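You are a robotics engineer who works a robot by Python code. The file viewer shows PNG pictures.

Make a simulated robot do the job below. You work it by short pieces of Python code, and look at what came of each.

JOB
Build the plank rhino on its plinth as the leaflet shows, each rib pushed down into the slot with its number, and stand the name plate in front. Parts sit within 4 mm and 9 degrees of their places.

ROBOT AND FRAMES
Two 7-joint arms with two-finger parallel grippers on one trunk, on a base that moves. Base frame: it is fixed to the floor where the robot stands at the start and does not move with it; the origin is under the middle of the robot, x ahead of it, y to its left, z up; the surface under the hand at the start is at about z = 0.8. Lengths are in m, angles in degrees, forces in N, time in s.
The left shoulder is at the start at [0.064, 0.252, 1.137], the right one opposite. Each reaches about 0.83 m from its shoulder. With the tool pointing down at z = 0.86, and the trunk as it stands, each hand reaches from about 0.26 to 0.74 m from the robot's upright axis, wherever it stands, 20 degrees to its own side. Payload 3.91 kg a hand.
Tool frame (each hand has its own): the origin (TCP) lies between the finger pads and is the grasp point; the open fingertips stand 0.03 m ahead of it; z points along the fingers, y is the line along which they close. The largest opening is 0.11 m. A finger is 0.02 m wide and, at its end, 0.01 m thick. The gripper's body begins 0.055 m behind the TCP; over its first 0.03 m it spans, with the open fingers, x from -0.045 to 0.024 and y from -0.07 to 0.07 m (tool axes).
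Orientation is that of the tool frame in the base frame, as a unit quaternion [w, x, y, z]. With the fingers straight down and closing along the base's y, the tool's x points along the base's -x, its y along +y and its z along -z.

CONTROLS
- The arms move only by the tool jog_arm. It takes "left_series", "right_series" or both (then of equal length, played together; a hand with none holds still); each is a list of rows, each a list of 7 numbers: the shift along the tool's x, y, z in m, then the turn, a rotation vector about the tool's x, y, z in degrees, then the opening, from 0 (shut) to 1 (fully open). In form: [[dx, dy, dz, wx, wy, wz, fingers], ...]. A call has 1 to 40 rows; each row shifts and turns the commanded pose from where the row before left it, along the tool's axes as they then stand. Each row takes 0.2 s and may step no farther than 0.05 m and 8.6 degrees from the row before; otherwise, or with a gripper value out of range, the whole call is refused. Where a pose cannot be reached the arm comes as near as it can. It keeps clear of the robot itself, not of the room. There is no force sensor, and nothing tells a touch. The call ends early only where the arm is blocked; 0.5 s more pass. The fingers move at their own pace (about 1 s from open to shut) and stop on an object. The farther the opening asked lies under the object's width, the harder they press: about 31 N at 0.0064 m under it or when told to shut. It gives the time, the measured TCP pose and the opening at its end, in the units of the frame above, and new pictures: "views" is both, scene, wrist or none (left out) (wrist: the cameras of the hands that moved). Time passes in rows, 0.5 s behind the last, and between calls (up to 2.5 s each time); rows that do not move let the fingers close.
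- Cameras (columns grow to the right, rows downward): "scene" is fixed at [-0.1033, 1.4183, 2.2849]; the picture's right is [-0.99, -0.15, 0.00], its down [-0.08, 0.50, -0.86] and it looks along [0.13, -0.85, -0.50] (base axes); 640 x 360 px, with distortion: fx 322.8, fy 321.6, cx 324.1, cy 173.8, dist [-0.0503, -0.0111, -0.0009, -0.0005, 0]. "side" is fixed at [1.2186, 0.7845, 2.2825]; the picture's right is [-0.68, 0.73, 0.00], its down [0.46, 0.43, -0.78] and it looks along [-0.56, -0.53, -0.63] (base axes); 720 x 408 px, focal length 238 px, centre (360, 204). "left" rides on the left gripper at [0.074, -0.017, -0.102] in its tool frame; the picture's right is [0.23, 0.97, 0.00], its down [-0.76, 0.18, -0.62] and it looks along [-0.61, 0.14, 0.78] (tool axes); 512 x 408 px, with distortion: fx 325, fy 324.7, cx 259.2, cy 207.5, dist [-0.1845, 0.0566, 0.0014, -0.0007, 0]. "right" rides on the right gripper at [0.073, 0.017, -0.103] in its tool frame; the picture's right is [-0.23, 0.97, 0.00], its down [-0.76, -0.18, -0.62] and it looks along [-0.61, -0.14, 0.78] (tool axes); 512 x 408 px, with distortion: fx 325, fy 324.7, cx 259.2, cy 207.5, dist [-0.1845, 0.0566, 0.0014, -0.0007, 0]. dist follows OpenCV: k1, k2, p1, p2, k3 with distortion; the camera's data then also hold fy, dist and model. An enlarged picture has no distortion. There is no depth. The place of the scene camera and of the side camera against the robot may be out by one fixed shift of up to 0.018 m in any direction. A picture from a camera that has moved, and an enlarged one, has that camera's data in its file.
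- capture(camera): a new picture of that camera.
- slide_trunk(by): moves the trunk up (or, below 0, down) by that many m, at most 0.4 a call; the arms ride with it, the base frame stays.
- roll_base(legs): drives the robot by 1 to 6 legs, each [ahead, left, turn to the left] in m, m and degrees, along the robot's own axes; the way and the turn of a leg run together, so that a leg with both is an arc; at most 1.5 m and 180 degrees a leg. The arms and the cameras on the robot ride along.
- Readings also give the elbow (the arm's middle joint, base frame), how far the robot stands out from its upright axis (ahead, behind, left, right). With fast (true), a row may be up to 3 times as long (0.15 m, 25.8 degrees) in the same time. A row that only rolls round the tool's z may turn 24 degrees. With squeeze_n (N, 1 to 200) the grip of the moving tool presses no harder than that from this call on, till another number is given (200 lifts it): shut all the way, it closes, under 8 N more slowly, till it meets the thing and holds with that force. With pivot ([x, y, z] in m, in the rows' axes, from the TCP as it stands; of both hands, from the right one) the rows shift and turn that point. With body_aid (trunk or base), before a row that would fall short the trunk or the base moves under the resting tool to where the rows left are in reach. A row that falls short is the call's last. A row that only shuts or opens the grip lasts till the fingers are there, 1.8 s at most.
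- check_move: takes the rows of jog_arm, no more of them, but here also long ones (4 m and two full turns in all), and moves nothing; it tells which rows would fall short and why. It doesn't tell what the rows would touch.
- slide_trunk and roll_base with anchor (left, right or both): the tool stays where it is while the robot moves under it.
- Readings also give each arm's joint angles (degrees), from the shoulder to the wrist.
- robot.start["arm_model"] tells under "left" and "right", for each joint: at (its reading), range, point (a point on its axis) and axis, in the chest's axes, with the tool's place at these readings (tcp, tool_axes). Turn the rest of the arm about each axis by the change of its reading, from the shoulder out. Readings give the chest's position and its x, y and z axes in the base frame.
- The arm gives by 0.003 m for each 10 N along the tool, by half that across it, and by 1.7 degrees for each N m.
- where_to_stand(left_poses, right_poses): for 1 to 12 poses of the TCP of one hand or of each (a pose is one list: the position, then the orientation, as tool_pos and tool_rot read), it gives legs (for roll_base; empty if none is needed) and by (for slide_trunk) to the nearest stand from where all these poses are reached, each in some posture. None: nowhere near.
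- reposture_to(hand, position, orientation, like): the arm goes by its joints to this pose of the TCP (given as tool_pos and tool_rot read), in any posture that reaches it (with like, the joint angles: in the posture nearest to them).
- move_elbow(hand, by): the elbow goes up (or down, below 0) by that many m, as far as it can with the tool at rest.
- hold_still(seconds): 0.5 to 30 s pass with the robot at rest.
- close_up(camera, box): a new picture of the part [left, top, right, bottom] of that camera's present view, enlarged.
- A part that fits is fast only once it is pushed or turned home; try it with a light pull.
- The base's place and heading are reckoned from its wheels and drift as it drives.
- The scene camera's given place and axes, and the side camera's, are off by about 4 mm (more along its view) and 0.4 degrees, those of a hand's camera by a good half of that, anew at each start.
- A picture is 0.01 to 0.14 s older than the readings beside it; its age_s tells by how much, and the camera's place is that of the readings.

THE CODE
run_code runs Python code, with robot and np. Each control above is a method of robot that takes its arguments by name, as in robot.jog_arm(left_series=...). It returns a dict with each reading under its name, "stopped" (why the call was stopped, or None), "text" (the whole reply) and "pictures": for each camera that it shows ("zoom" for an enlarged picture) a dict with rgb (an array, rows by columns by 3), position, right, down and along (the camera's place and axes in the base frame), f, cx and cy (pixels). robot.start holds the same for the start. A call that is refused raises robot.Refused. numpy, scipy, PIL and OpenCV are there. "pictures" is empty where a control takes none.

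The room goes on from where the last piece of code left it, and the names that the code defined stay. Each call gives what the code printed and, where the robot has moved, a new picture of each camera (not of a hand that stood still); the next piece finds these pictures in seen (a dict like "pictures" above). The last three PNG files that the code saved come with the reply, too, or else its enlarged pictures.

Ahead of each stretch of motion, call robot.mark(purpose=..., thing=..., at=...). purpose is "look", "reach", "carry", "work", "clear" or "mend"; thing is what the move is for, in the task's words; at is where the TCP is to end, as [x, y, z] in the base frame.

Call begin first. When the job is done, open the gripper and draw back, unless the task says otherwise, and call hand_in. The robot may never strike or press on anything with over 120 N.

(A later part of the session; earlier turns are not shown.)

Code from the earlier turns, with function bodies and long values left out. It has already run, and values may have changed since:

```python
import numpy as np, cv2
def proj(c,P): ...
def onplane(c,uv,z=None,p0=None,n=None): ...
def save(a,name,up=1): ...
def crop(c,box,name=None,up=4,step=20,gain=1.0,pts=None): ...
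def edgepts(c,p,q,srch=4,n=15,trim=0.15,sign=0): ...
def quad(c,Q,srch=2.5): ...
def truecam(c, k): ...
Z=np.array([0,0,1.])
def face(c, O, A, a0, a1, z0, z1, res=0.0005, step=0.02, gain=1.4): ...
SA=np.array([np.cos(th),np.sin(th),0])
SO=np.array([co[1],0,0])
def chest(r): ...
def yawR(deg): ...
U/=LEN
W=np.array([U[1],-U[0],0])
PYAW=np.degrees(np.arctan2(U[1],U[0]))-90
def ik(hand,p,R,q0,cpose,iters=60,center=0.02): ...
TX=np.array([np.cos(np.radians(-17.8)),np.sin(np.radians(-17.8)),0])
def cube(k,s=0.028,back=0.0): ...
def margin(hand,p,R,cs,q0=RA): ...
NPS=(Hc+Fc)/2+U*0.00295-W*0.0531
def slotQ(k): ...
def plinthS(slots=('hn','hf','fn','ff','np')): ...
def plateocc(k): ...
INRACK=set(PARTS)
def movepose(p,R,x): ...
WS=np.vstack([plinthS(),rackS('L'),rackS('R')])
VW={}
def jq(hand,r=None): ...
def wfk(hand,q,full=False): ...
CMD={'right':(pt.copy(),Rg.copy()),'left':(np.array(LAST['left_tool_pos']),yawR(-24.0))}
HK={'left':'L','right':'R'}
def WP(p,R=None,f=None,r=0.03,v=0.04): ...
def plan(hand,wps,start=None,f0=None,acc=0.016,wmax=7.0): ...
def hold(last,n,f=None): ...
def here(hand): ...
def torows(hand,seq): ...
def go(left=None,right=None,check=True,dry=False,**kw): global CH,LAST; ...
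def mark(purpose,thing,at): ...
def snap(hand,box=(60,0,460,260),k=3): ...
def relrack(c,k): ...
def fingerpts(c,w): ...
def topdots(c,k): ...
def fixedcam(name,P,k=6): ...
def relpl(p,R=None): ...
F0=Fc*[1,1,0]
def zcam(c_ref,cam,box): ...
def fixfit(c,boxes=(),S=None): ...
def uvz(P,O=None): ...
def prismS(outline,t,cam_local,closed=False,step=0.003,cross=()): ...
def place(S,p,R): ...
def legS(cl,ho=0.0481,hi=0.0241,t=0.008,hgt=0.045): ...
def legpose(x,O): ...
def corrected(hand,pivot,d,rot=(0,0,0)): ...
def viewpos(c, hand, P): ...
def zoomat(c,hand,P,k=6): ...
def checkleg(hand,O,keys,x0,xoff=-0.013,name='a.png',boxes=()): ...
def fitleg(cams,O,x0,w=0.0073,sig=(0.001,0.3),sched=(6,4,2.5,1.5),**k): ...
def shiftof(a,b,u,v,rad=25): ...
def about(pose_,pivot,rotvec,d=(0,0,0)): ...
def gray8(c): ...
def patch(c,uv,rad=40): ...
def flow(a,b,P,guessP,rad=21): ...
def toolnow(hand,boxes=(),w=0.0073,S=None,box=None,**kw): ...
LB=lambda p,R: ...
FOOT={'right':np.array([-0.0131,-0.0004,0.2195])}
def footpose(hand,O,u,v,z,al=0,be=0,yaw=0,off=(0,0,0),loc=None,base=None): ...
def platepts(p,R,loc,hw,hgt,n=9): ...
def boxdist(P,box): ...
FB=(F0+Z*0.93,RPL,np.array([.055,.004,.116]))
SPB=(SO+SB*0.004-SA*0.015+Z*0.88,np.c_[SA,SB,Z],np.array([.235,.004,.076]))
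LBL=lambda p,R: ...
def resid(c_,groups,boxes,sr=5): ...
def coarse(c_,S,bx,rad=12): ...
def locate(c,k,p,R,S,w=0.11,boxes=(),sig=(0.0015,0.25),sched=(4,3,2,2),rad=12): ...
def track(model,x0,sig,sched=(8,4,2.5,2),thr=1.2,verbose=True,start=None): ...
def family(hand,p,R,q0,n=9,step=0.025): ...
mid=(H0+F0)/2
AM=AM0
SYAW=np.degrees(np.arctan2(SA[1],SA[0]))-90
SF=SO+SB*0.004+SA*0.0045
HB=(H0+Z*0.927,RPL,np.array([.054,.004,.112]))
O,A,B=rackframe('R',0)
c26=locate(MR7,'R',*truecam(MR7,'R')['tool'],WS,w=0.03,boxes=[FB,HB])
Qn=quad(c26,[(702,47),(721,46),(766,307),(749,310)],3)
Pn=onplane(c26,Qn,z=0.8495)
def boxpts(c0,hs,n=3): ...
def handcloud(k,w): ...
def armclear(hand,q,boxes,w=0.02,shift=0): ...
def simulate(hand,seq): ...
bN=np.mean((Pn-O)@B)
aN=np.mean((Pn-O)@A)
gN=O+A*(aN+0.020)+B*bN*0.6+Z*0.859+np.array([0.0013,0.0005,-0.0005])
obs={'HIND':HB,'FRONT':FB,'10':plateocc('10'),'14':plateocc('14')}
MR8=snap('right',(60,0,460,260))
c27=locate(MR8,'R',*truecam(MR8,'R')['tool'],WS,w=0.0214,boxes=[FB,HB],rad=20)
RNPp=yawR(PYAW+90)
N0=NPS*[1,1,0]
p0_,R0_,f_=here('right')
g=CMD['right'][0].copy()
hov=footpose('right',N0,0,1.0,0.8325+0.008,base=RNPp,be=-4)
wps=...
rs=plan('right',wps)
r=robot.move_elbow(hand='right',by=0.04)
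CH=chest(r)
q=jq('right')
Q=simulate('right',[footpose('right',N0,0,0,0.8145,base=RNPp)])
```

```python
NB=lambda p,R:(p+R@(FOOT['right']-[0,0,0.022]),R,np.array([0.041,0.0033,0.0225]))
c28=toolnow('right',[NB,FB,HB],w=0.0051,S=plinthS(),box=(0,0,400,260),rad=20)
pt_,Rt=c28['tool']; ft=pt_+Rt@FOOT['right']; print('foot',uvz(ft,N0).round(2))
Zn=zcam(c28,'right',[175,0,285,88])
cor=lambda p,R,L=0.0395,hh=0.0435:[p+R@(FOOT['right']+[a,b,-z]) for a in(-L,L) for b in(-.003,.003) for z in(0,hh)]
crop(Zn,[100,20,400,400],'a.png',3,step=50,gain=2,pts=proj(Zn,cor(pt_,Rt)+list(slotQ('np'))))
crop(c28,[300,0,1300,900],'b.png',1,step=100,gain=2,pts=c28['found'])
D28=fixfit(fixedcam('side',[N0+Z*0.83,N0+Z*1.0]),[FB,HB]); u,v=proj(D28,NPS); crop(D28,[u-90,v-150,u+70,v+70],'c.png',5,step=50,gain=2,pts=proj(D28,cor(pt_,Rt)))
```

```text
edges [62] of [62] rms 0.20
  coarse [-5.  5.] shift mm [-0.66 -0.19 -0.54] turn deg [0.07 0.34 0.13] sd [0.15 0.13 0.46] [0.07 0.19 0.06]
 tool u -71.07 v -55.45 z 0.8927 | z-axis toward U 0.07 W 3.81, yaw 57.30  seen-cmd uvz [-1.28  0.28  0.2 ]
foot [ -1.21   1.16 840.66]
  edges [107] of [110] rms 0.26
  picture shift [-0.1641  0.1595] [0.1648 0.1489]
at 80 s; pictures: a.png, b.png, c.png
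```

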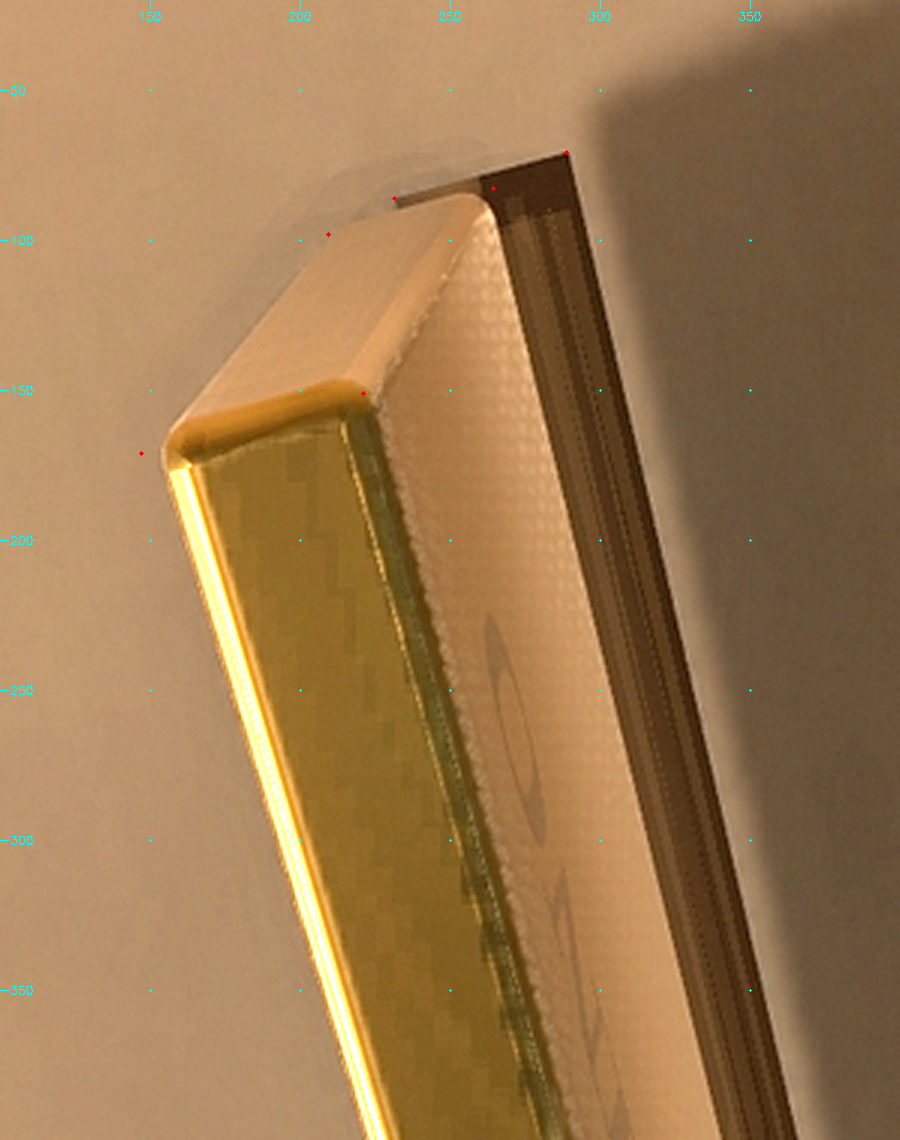

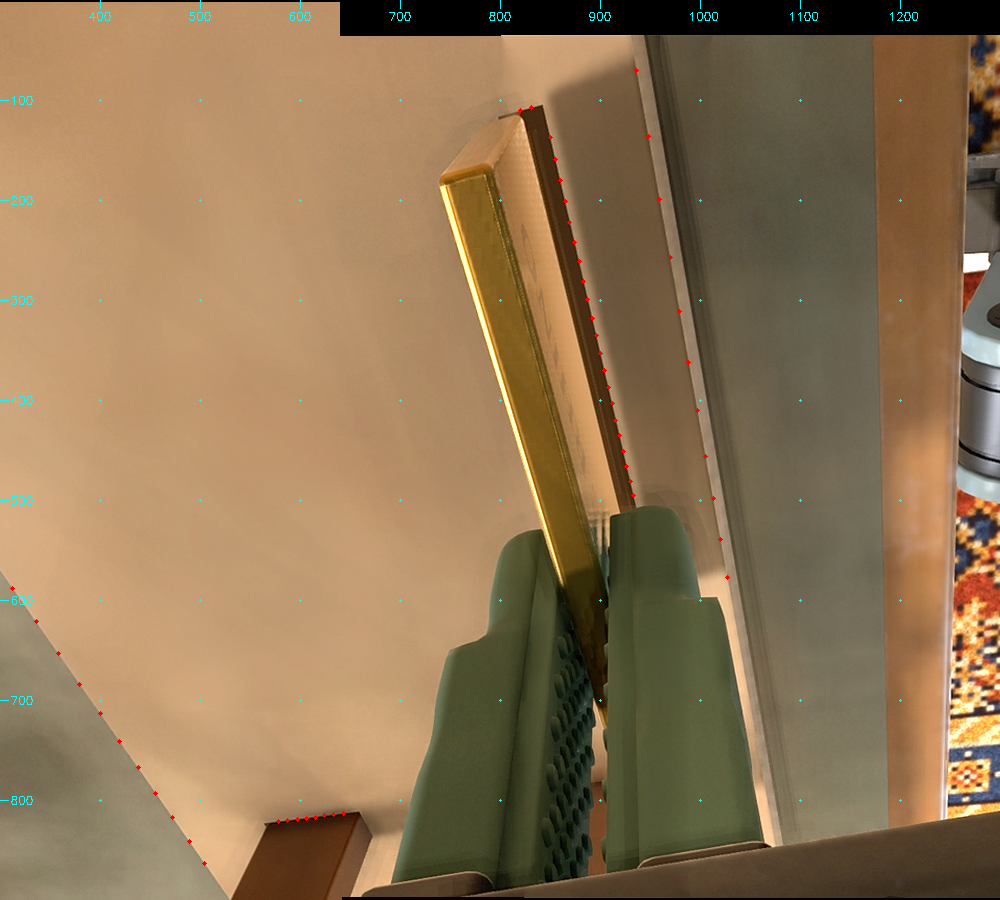

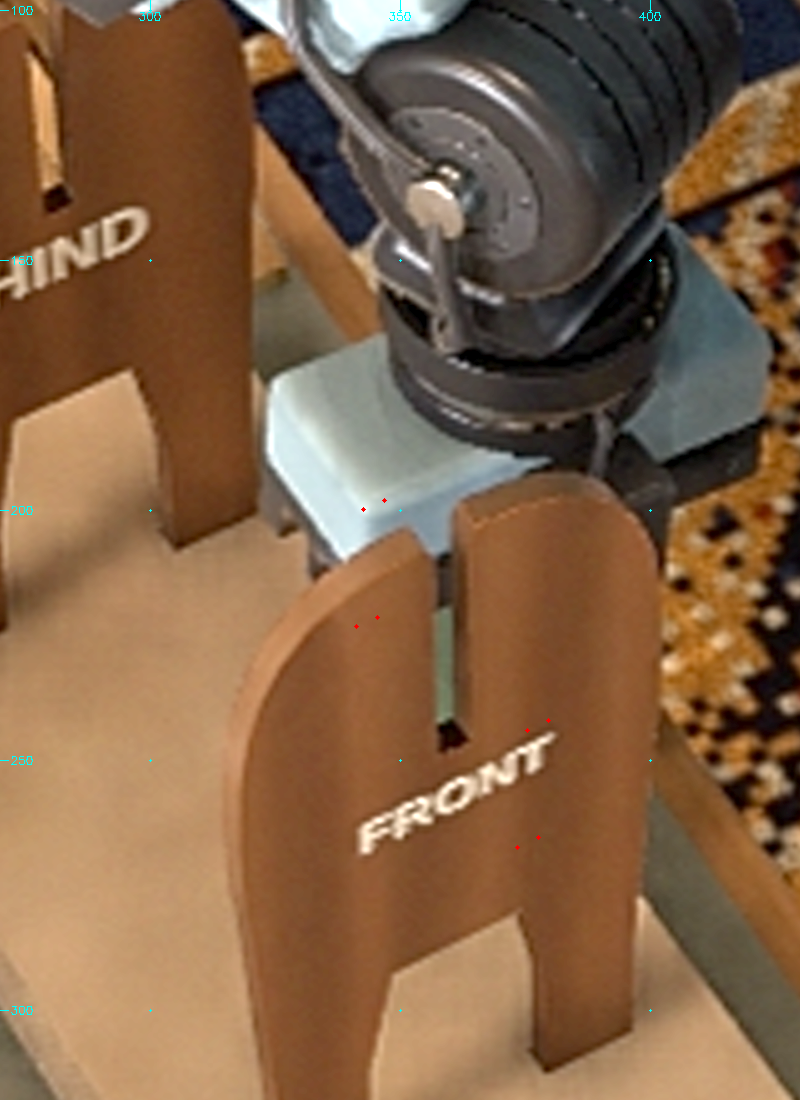

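```python
e1=edgepts(Zn,(270,110),(337,395),4,20); Pe=onplane(Zn,e1,z=0.8407); uv_=uvz(Pe,N0); co=np.polyfit(uv_[:,0],uv_[:,1],1); print(co,np.degrees(co[0]),np.degrees(Rt[:,0]@W))
e2=edgepts(Zn,(293,85),(364,395),4,20); Pe=onplane(Zn,e2,z=0.8325); uv_=uvz(Pe,N0); co2=np.polyfit(uv_[:,0],uv_[:,1],1); print(co2,np.degrees(co2[0]))
yawc=np.degrees(co[0]-co2[0]); print('yaw to add',yawc)
o=(-0.7,0.0,0.2)
mark('work','name plate into the plinth',N0+U*0.0195+Z*0.8666)
seq=[footpose('right',N0,a[0],a[1],a[2],be=a[3],off=o,yaw=float(np.clip(yawc,-0.5,0.5)),base=RNPp) for a in((0.4,1.0,0.8365,-4),(0.4,1.0,0.8335,-4),(0.4,0.9,0.8318,-4),(-0.2,-0.2,0.8315,-4),(-0.7,-1.2,0.8314,-4),(-0.5,-1.2,0.8305,-3.5),(-0.2,-0.7,0.8285,-2.5))]
r=go(right=seq)
c29=toolnow('right',[NB,FB,HB],w=0.0051,S=plinthS(),box=(0,0,400,260),rad=20)
pt_,Rt=c29['tool']; ft=pt_+Rt@FOOT['right']; print('foot',uvz(ft,N0).round(2))
Zn=zcam(c29,'right',[175,0,285,88]); crop(Zn,[100,20,400,400],'a.png',3,step=50,gain=2,pts=proj(Zn,cor(pt_,Rt)+list(slotQ('np'))))
```

```text
[-0.0014 -1.6154] -0.08014995409204063 0.1417150573007797
[-0.     -3.3374] -4.46817063876266e-05
yaw to add -0.08010527238565301
right t=81.8 rows=7 pos [0.4377 0.0169 0.8803] err mm [ 1.3 -1.  -0.1] deg [-0.   -0.12  0.02] w 0.0051 q [110, 3, -129, 122, 70, -55, 26]
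  edges [54] of [54] rms 0.25
  coarse [-5. -1.] shift mm [-0.13  0.72  0.15] turn deg [0.13 0.29 0.06] sd [0.19 0.45 0.51] [0.13 0.2  0.1 ]
 tool u -69.85 v -55.66 z 0.8812 | z-axis toward U 0.13 W 2.31, yaw 57.30  seen-cmd uvz [-0.57  0.39  0.89]
foot [  0.06  -0.44 829.14]
at 82 s; pictures: scene, right, side, a.png
```

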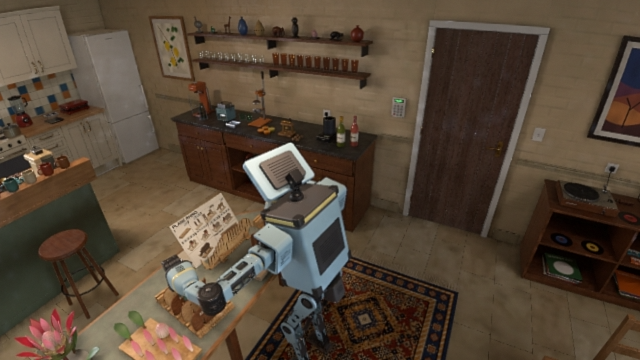

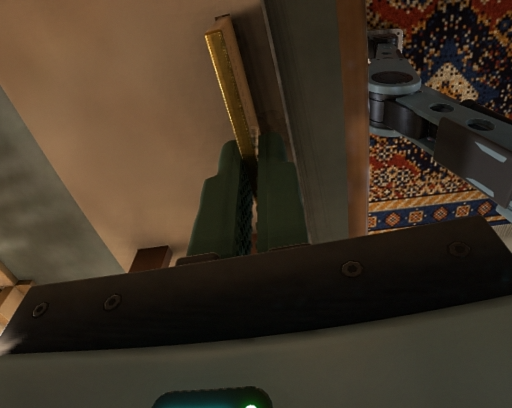

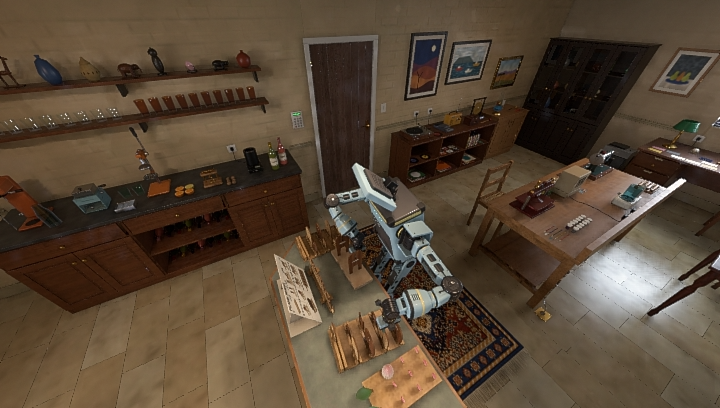

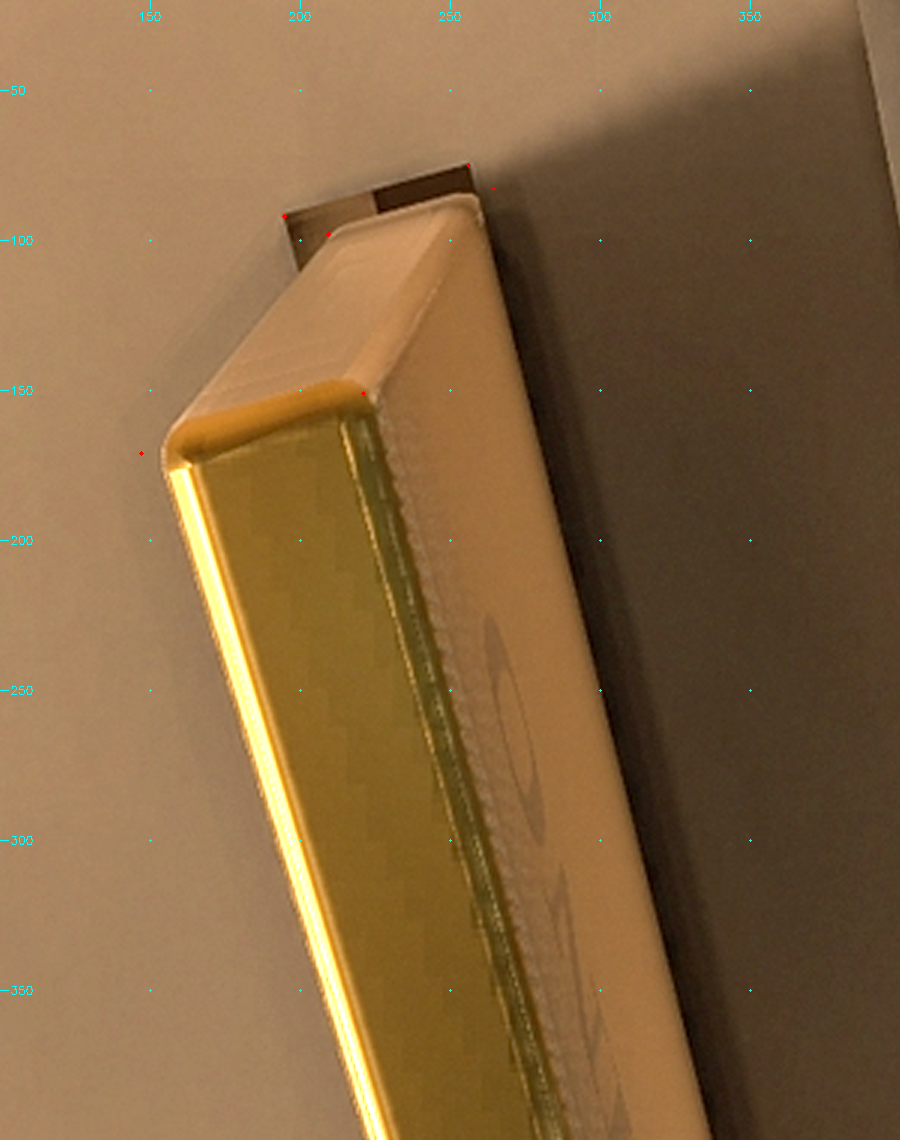

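```python
import inspect
fp=lambda u,v,z,be:footpose('right',N0,u,v,z,be=be,off=o,yaw=-0.08,base=RNPp)
seq=[fp(-0.2,-0.5,0.8270,-1.5),fp(-0.1,-0.2,0.8245,-0.5),fp(0,0,0.821,0),fp(0,0,0.817,0),fp(0,0,0.8135,0),fp(0,0,0.8118,0)]
mark('work','name plate',seq[-1][0])
go(right=seq)
c=toolnow('right',[NB,FB,HB],w=0.0051,S=plinthS(),box=(0,0,400,260),rad=20)
p,R=c['tool']; print('foot',uvz(p+R@FOOT['right'],N0))
```

```text
right t=83.3 rows=6 pos [0.4388 0.0166 0.8662] err mm [-0.5 -0.7  2.5] deg [-0.16  0.02 -0.05] w 0.0051 q [108, 3, -130, 119, 73, -54, 21]
  edges [41] of [41] rms 0.17
  coarse [-3.  6.] shift mm [-0.85 -0.63 -1.11] turn deg [-0.06 -0.18  0.07] sd [0.1  0.1  0.42] [0.14 0.18 0.1 ]
 tool u -69.48 v -53.27 z 0.8659 | z-axis toward U -0.09 W 0.19, yaw 57.30  seen-cmd uvz [-0.39 -0.19  2.19]
foot [  0.2298   0.0264 813.8245]
at 83 s; pictures: scene, right, side, 715_zoom.png, 716_zoom.png, 717_zoom.png
```

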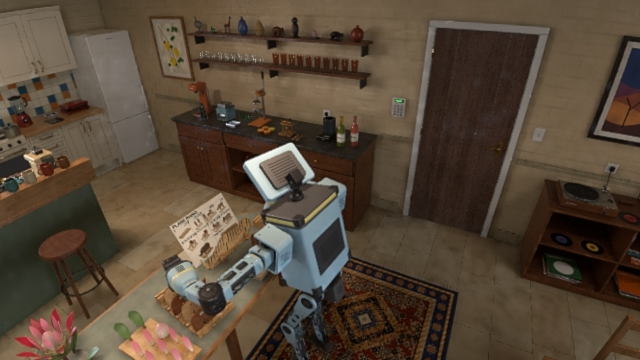

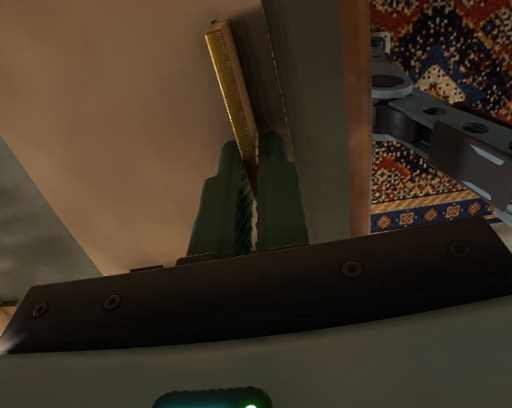

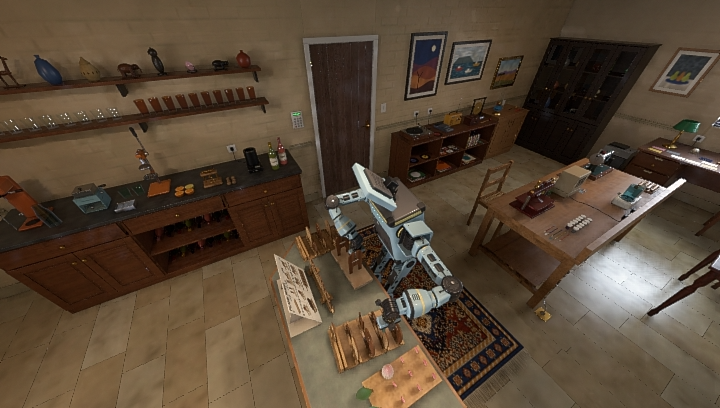

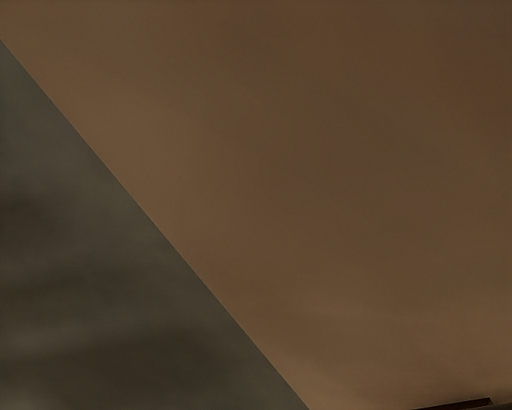

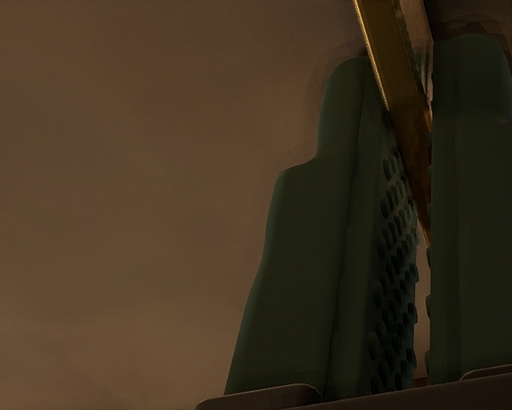

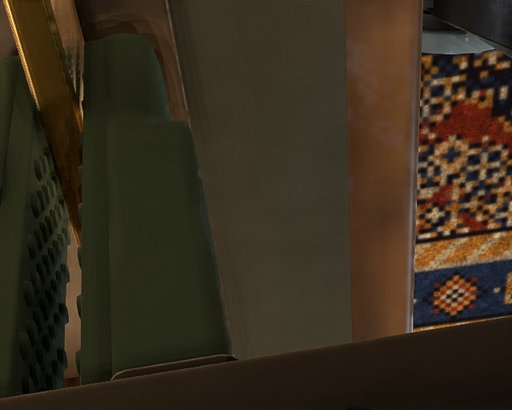

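```python
a=face(VW['L2'],SO,SA,-0.27,0.23,0.79,0.97,res=0.00033,gain=1.8); b=face(VW['L1'],SO,SA,-0.27,0.23,0.79,0.97,res=0.00033,gain=1.8)
save(np.vstack([a,b]),'sp1.png')
a=face(VW['R2'],SO,SA,-0.27,0.23,0.79,0.97,res=0.00033,gain=1.8); b=face(VW['R1'],SO,SA,-0.27,0.23,0.79,0.97,res=0.00033,gain=1.8)
save(np.vstack([a,b]),'sp2.png')
```

```text
at 83 s; pictures: sp1.png, sp2.png
```

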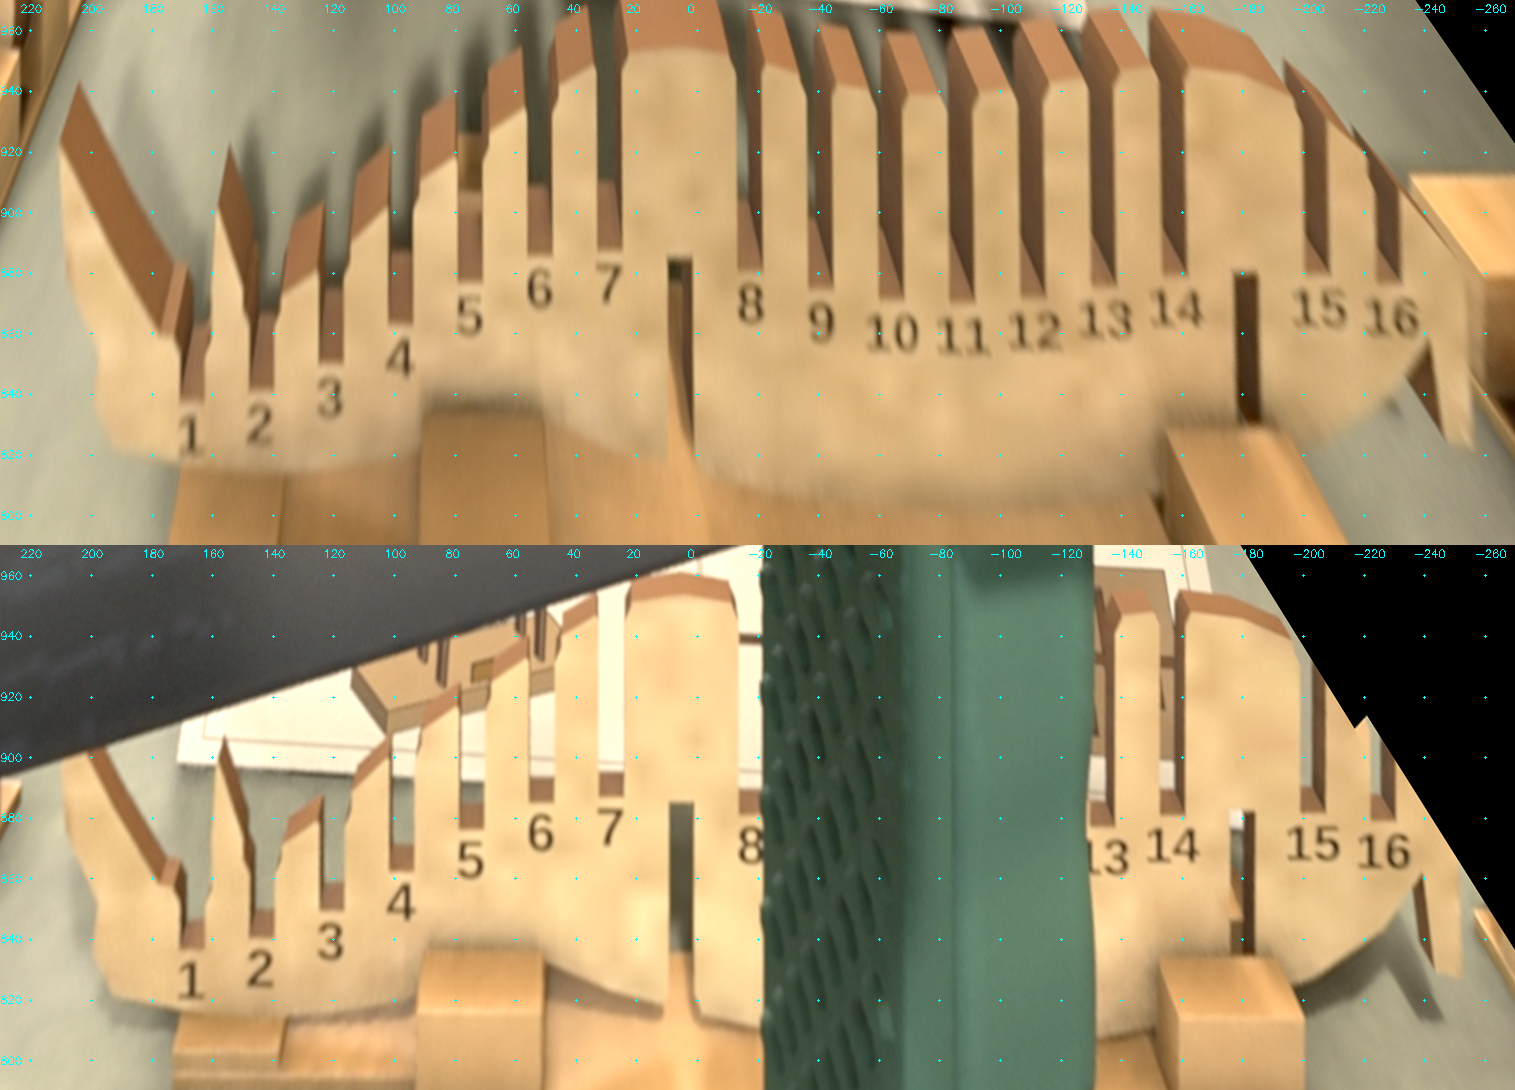

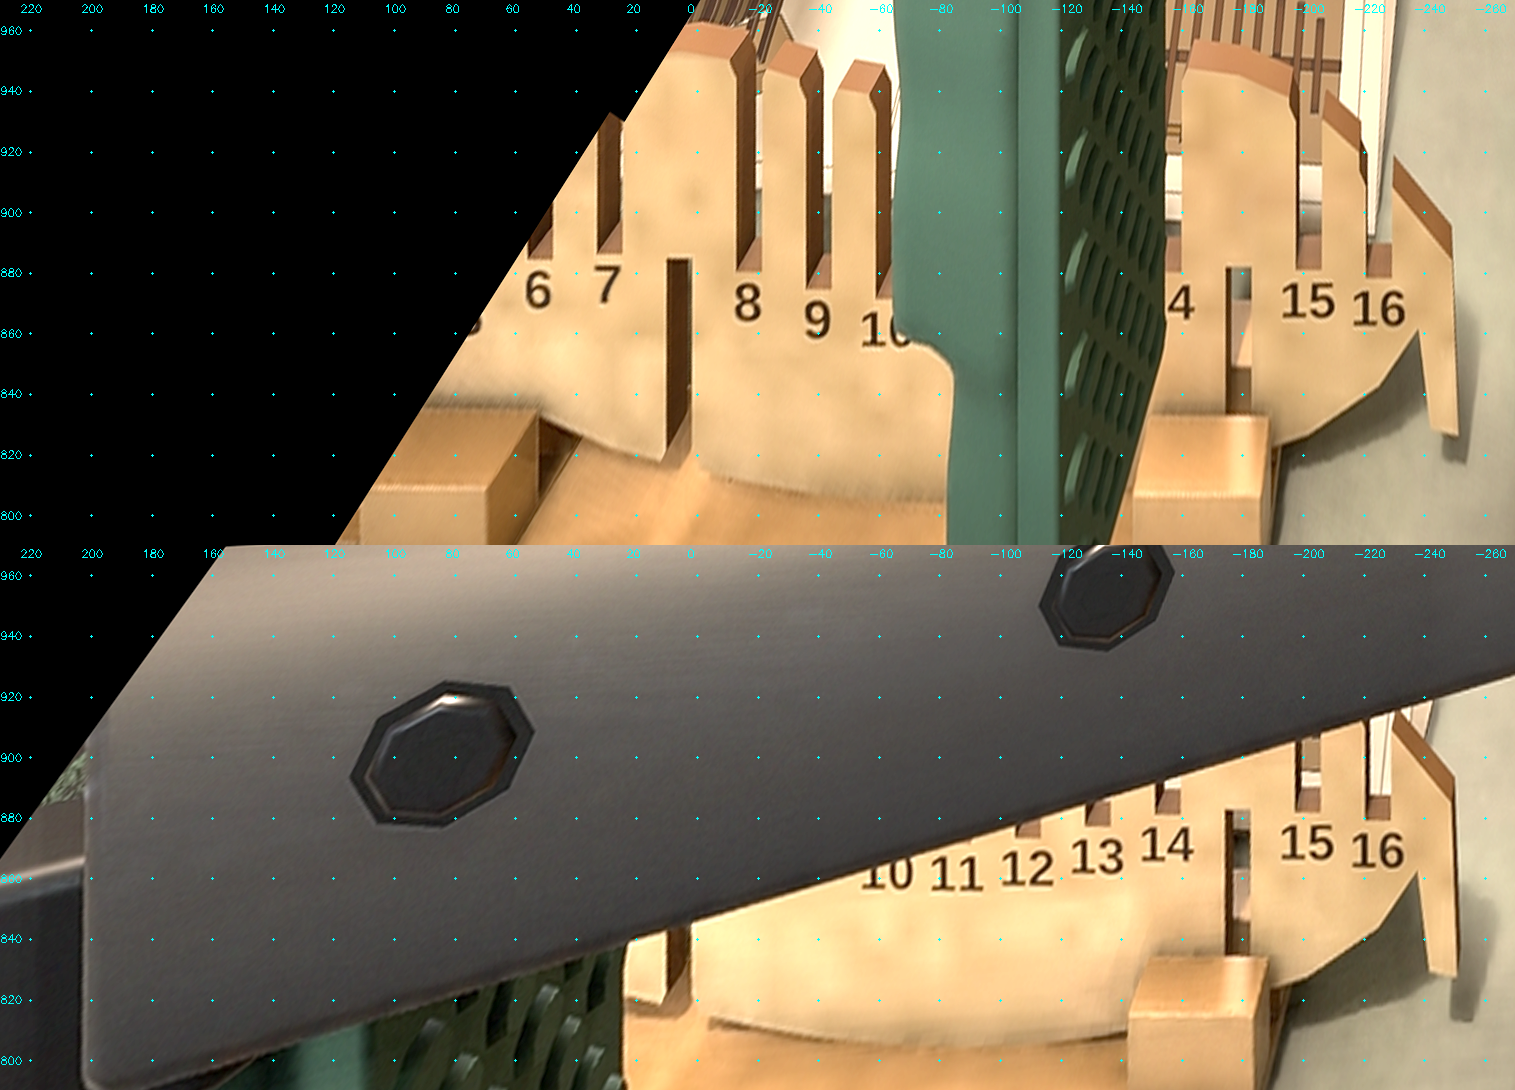

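```python
RSk=yawR(SYAW+90); print(RSk[:,0],SA)
GU=-0.0577
gS=SF+SA*GU+Z*0.918
p0,R0=CMD['right']
rel=[(p0+Z*0.0012,R0,0.0)]; rel+=hold(rel[-1],1,0.018)
st=(rel[-1][0],R0)
path=plan('right',[WP(st[0]*[1,1,0]+Z*1.11,R0,0.018,r=0.04),WP(gS*[1,1,0]+Z*1.11,RSk,0.03,r=0.08),WP(gS+Z*0.04,RSk,r=0.01),WP(gS,RSk,v=0.025)],start=st,f0=0.018/0.11)
seq=rel+path
Q=simulate('right',seq)
for s,q in zip(seq,Q): print(relpl(s[0],None),np.round(q).astype(int),armclear('right',q,dict(F=FB,H=HB,S=SPB),w=max(0.0,s[2]*0.11)))
# onward
pS=F0+U*GU+Z*(0.918+0.0875)
on=plan('right',[WP(gS+Z*0.26,RSk,r=0.05),WP(pS*[1,1,0]+Z*1.178,RNPp,r=0.02),WP(pS,RNPp)],start=(gS,RSk),f0=0)
Q=simulate('right',seq+on)[len(seq):]
for s,q in zip(on,Q): print(relpl(s[0],None),np.round(q).astype(int),round(margin('right',q),1) if 'margin' in globals() else '',armclear('right',q,dict(F=FB,H=HB),w=0.008))
print(AM['right']['range'])
```

```text
[-0.3047 -0.9524  0.    ] [0.3047 0.9524 0.    ]
u -69.09 v -53.07 z 0.8649 [ 108    3 -130  119   73  -53   21] {'F': (20, 18), 'H': (20, 19), 'S': (248, 261)}
u -69.09 v -53.07 z 0.8649 [ 108    3 -130  119   73  -53   21] {'F': (20, 18), 'H': (20, 19), 'S': (248, 261)}
u -69.09 v -53.07 z 0.8726 [ 108    3 -129  119   74  -54   21] {'F': (20, 19), 'H': (20, 25), 'S': (248, 265)}
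u -69.09 v -53.07 z 0.8954 [ 111    4 -127  122   77  -55   21] {'F': (20, 28), 'H': (20, 43), 'S': (248, 276)}
u -69.09 v -53.07 z 0.9321 [ 116    5 -124  125   82  -56   19] {'F': (20, 52), 'H': (21, 72), 'S': (250, 295)}
u -69.09 v -53.07 z 0.9712 [ 121    7 -119  127   89  -58   17] {'F': (20, 84), 'H': (42, 106), 'S': (257, 319)}
u -69.09 v -53.07 z 1.0102 [ 125    9 -115  128   95  -60   14] {'F': (27, 119), 'H': (74, 140), 'S': (271, 344)}
u -69.09 v -53.07 z 1.0493 [ 129   12 -111  129  102  -63   11] {'F': (61, 156), 'H': (109, 173), 'S': (289, 369)}
u -68.96 v -50.36 z 1.0881 [ 132   14 -106  128  109  -67    8] {'F': (98, 193), 'H': (136, 207), 'S': (308, 395)}
u -67.53 v -20.57 z 1.1096 [ 132   15 -105  122  112  -70    1] {'F': (119, 214), 'H': (154, 224), 'S': (300, 392)}
u -65.67 v 18.45 z 1.1100 [ 131   14 -106  114  112  -72   -5] {'F': (119, 213), 'H': (155, 222), 'S': (274, 369)}
u -63.80 v 57.47 z 1.1100 [ 129   12 -107  106  112  -74  -11] {'F': (119, 213), 'H': (156, 221), 'S': (250, 348)}
u -61.94 v 96.50 z 1.1100 [ 127   10 -107   97  113  -76  -17] {'F': (120, 216), 'H': (158, 218), 'S': (231, 330)}
u -60.07 v 135.53 z 1.1100 [ 125    7 -107   87  113  -78  -23] {'F': (125, 224), 'H': (161, 218), 'S': (217, 316)}
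u -58.21 v 174.55 z 1.1100 [ 122    4 -107   76  113  -80  -30] {'F': (137, 234), 'H': (172, 219), 'S': (210, 305)}
u -56.36 v 213.21 z 1.1060 [ 120   -1 -108   63  113  -83  -37] {'F': (155, 235), 'H': (188, 219), 'S': (205, 294)}
u -54.85 v 244.83 z 1.0843 [ 115   -6 -109   50  112  -83  -44] {'F': (164, 221), 'H': (196, 198), 'S': (182, 268)}
u -54.25 v 257.48 z 1.0478 [ 111   -9 -110   43  111  -82  -47] {'F': (158, 196), 'H': (189, 170), 'S': (146, 232)}
u -54.21 v 258.19 z 1.0088 [ 107  -10 -112   42  110  -78  -48] {'F': (149, 171), 'H': (181, 147), 'S': (107, 195)}
u -54.21 v 258.19 z 0.9726 [ 103  -11 -113   40  109  -76  -48] {'F': (148, 148), 'H': (176, 125), 'S': (71, 159)}
u -54.21 v 258.19 z 0.9473 [ 101  -12 -114   37  108  -74  -49] {'F': (148, 132), 'H': (171, 108), 'S': (45, 133)}
u -54.21 v 258.19 z 0.9256 [  98  -13 -115   34  107  -73  -51] {'F': (148, 119), 'H': (170, 92), 'S': (24, 112)}
u -54.21 v 258.19 z 0.9180 [  97  -13 -115   33  107  -73  -51] {'F': (148, 115), 'H': (170, 86), 'S': (16, 104)}
Traceback (most recent call last):
  File "code84", line 15, in <module>
    for s,q in zip(on,Q): print(relpl(s[0],None),np.round(q).astype(int),round(margin('right',q),1) if 'margin' in globals() else '',armclear('right',q,dict(F=FB,H=HB),w=0.008))
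                                                                               ~~~~~~^^^^^^^^^^^
TypeError: margin() missing 2 required positional arguments: 'R' and 'cs'
at 83 s; pictures: none, as the robot has not moved
```

```python
for s,q in zip(on,Q): print(relpl(s[0],None),np.round(q).astype(int),armclear('right',q,dict(F=FB,H=HB),w=0.008))
print(AM['right']['range'])
go(right=seq,dry=True)
```

```text
u -54.21 v 258.19 z 0.9253 [  98  -13 -115   34  107  -73  -51] {'F': (148, 119), 'H': (170, 91)}
u -54.21 v 258.19 z 0.9472 [ 101  -12 -114   37  108  -74  -49] {'F': (148, 132), 'H': (171, 108)}
u -54.21 v 258.19 z 0.9826 [ 105  -10 -113   41  109  -77  -48] {'F': (148, 154), 'H': (179, 131)}
u -54.21 v 258.19 z 1.0209 [ 108   -9 -111   43  110  -79  -47] {'F': (151, 178), 'H': (183, 154)}
u -54.21 v 258.19 z 1.0591 [ 112   -9 -110   43  112  -83  -47] {'F': (163, 203), 'H': (194, 175)}
u -54.21 v 258.19 z 1.0973 [ 115   -9 -108   42  113  -86  -48] {'F': (182, 228), 'H': (212, 193)}
u -54.22 v 257.87 z 1.1355 [ 118  -10 -107   39  114  -90  -50] {'F': (207, 253), 'H': (234, 209)}
u -54.43 v 241.79 z 1.1689 [ 122   -7 -105   45  116  -92  -46] {'F': (221, 277), 'H': (248, 235)}
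u -54.93 v 205.40 z 1.1780 [ 126   -1 -104   61  117  -89  -38] {'F': (210, 286), 'H': (239, 263)}
u -55.44 v 167.19 z 1.1780 [ 128    4 -104   74  117  -87  -31] {'F': (197, 285), 'H': (226, 272)}
u -55.96 v 128.97 z 1.1780 [ 130    7 -103   85  118  -84  -25] {'F': (190, 285), 'H': (220, 273)}
u -56.47 v 90.76 z 1.1780 [ 132   10 -102   94  118  -82  -19] {'F': (187, 280), 'H': (218, 275)}
u -56.99 v 52.55 z 1.1780 [ 134   12 -101  102  119  -81  -13] {'F': (186, 278), 'H': (218, 278)}
u -57.51 v 14.36 z 1.1775 [ 136   14 -100  110  120  -79   -8] {'F': (186, 278), 'H': (217, 280)}
u -57.70 v -0.00 z 1.1466 [ 134   14 -102  115  117  -75   -4] {'F': (155, 248), 'H': (190, 256)}
u -57.70 v -0.00 z 1.1084 [ 132   13 -106  117  112  -71   -2] {'F': (117, 210), 'H': (159, 224)}
u -57.70 v -0.00 z 1.0701 [ 129   11 -109  118  107  -67    0] {'F': (79, 173), 'H': (131, 191)}
u -57.70 v -0.00 z 1.0347 [ 126   10 -113  118  103  -64    2] {'F': (44, 139), 'H': (101, 161)}
u -57.70 v -0.00 z 1.0128 [ 124    9 -115  117  100  -62    3] {'F': (23, 118), 'H': (81, 143)}
u -57.70 v -0.00 z 1.0055 [ 123    8 -116  117   99  -61    4] {'F': (16, 111), 'H': (75, 137)}
[[-66.0, 170.0], [-23.0, 147.0], [-147.0, 147.0], [2.0, 144.0], [-164.0, 164.0], [-115.0, 115.0], [-172.0, 172.0]]
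23 every row is in reach
at 83 s; pictures: scene, side
```

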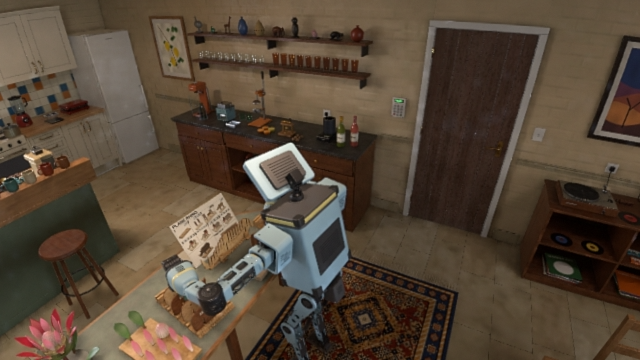

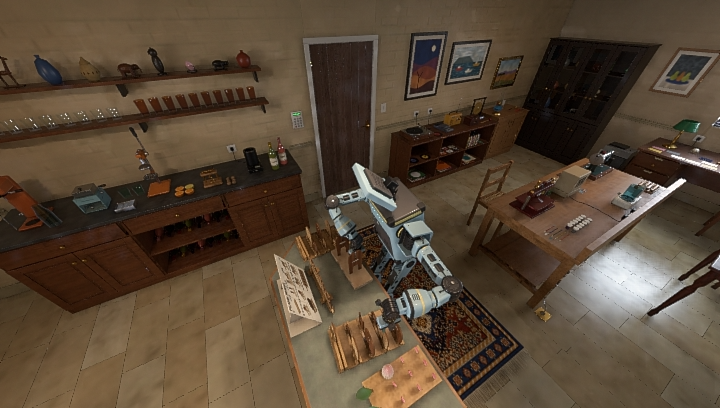

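```python
up=plan('right',[WP(st[0]*[1,1,0]+Z*1.10,R0,0.018)],start=st,f0=0.018/0.11)
mark('clear','name plate',up[-1][0])
go(right=rel+up)
c=toolnow('right',[FB,HB],w=0.018,S=plinthS(),box=(0,0,420,300),rad=20)
VW['R7']=c
crop(c,(0,0,c['rgb'].shape[1],c['rgb'].shape[0]),'a.png',up=1,step=200,gain=1.5)
print(gS@TX, (SO@TX))
```

```text
right t=86.2 rows=11 pos [0.4403 0.0183 1.0999] err mm [ 1.   1.  -0.1] deg [-0.18 -0.14 -0.05] w 0.0183 q [133, 14, -105, 128, 110, -68, 7]
  edges [109] of [110] rms 0.33
  coarse [-4.  4.] shift mm [-1.49 -0.81  0.17] turn deg [-0.16  0.15  0.07] sd [0.77 0.87 0.5 ] [0.16 0.17 0.06]
 tool u -67.62 v -55.20 z 1.1004 | z-axis toward U -0.30 W 0.01, yaw 57.29  seen-cmd uvz [ 1.46 -2.13  0.37]
0.7234559879035048 0.7194008804516007
at 86 s; pictures: scene, right, side, a.png
```

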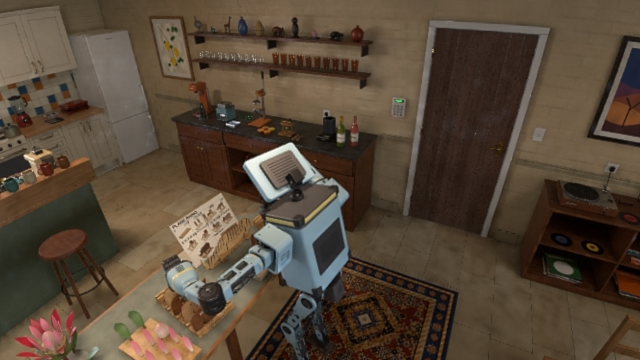

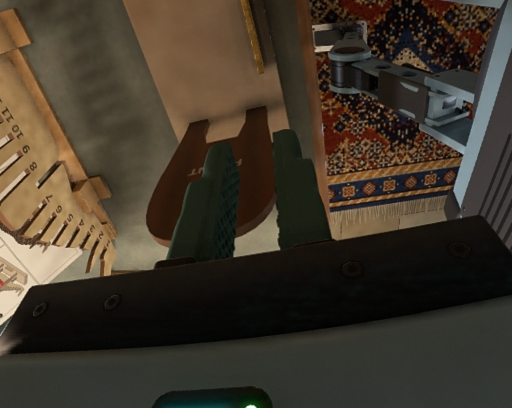

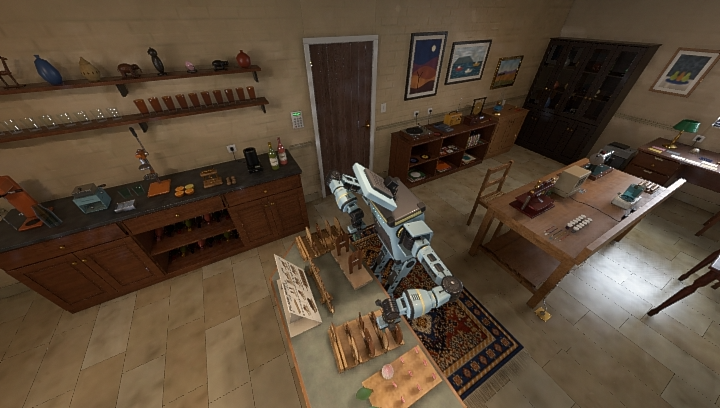

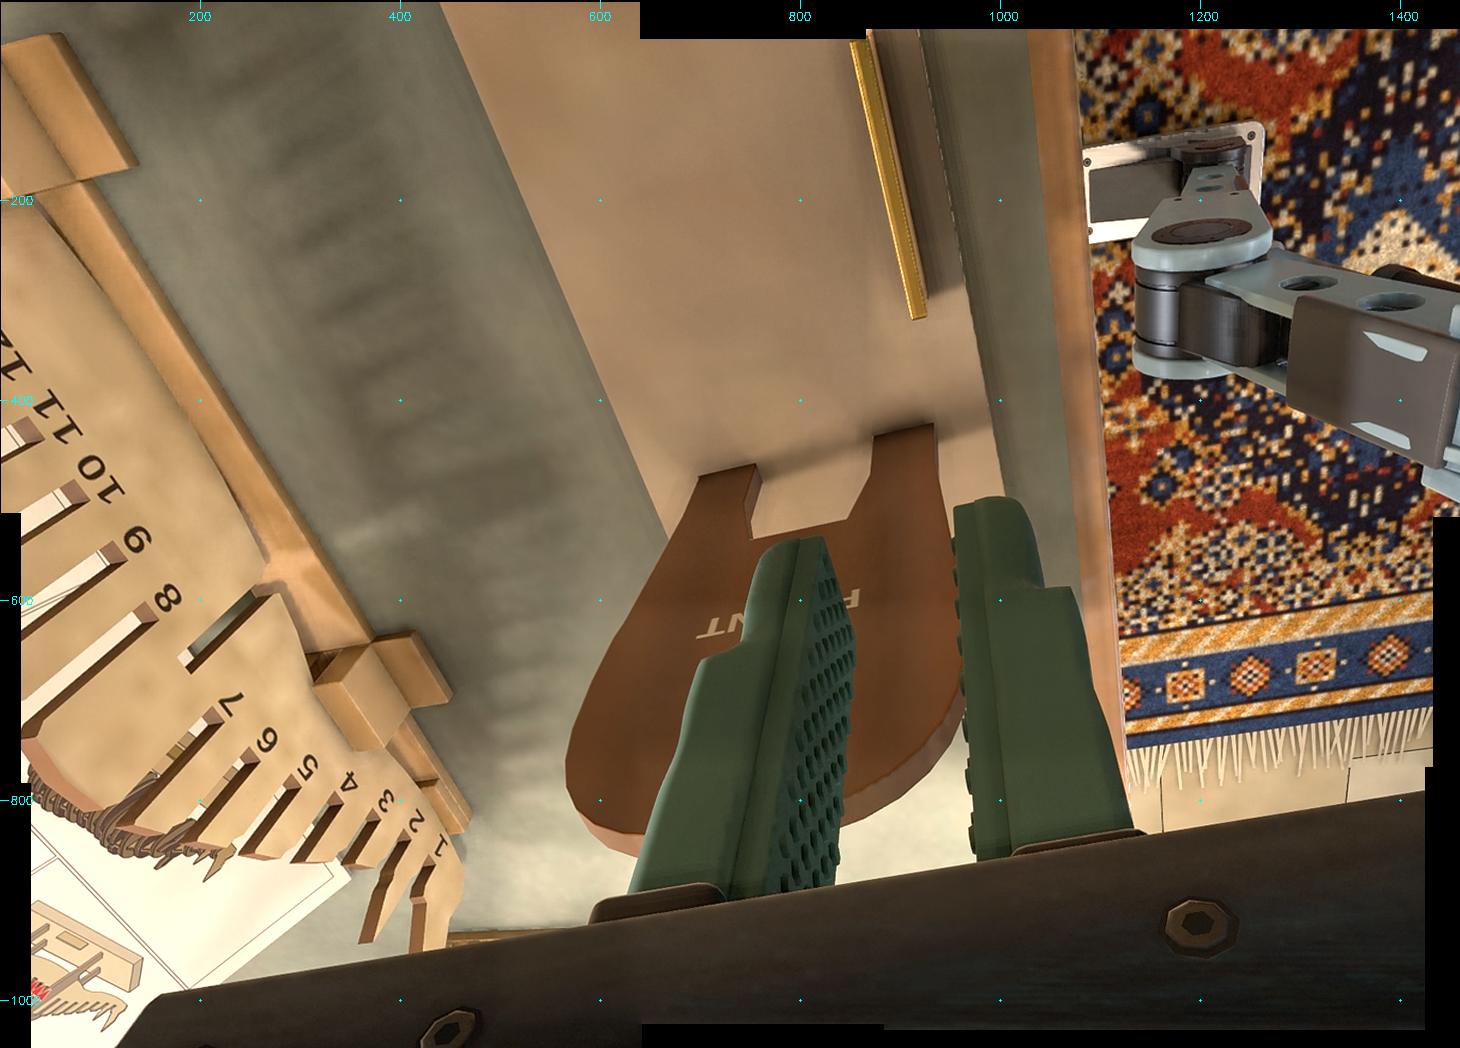

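```python
a=face(VW['R2'],SO,SA,-0.07,0.03,0.925,0.965,res=0.00012,step=0.005,gain=1.3)
b=face(VW['R2'],SO,SA,-0.255,-0.155,0.88,0.96,res=0.00012,step=0.005,gain=1.3)
save(np.vstack([a,b]),'a.png')
a=face(VW['L1'],SO,SA,0.06,0.22,0.83,0.94,res=0.00012,step=0.005,gain=1.3); save(a,'b.png')
a=face(VW['L2'],SO,SA,-0.165,0.0,0.925,0.965,res=0.00012,step=0.005,gain=1.6); b=face(VW['L2'],SO,SA,-0.025,0.14,0.87,0.965,res=0.00012,step=0.005,gain=1.6); save(np.vstack([a,b[:,:a.shape[1]]]),'c.png')
```

```text
at 86 s; pictures: a.png, b.png, c.png
```

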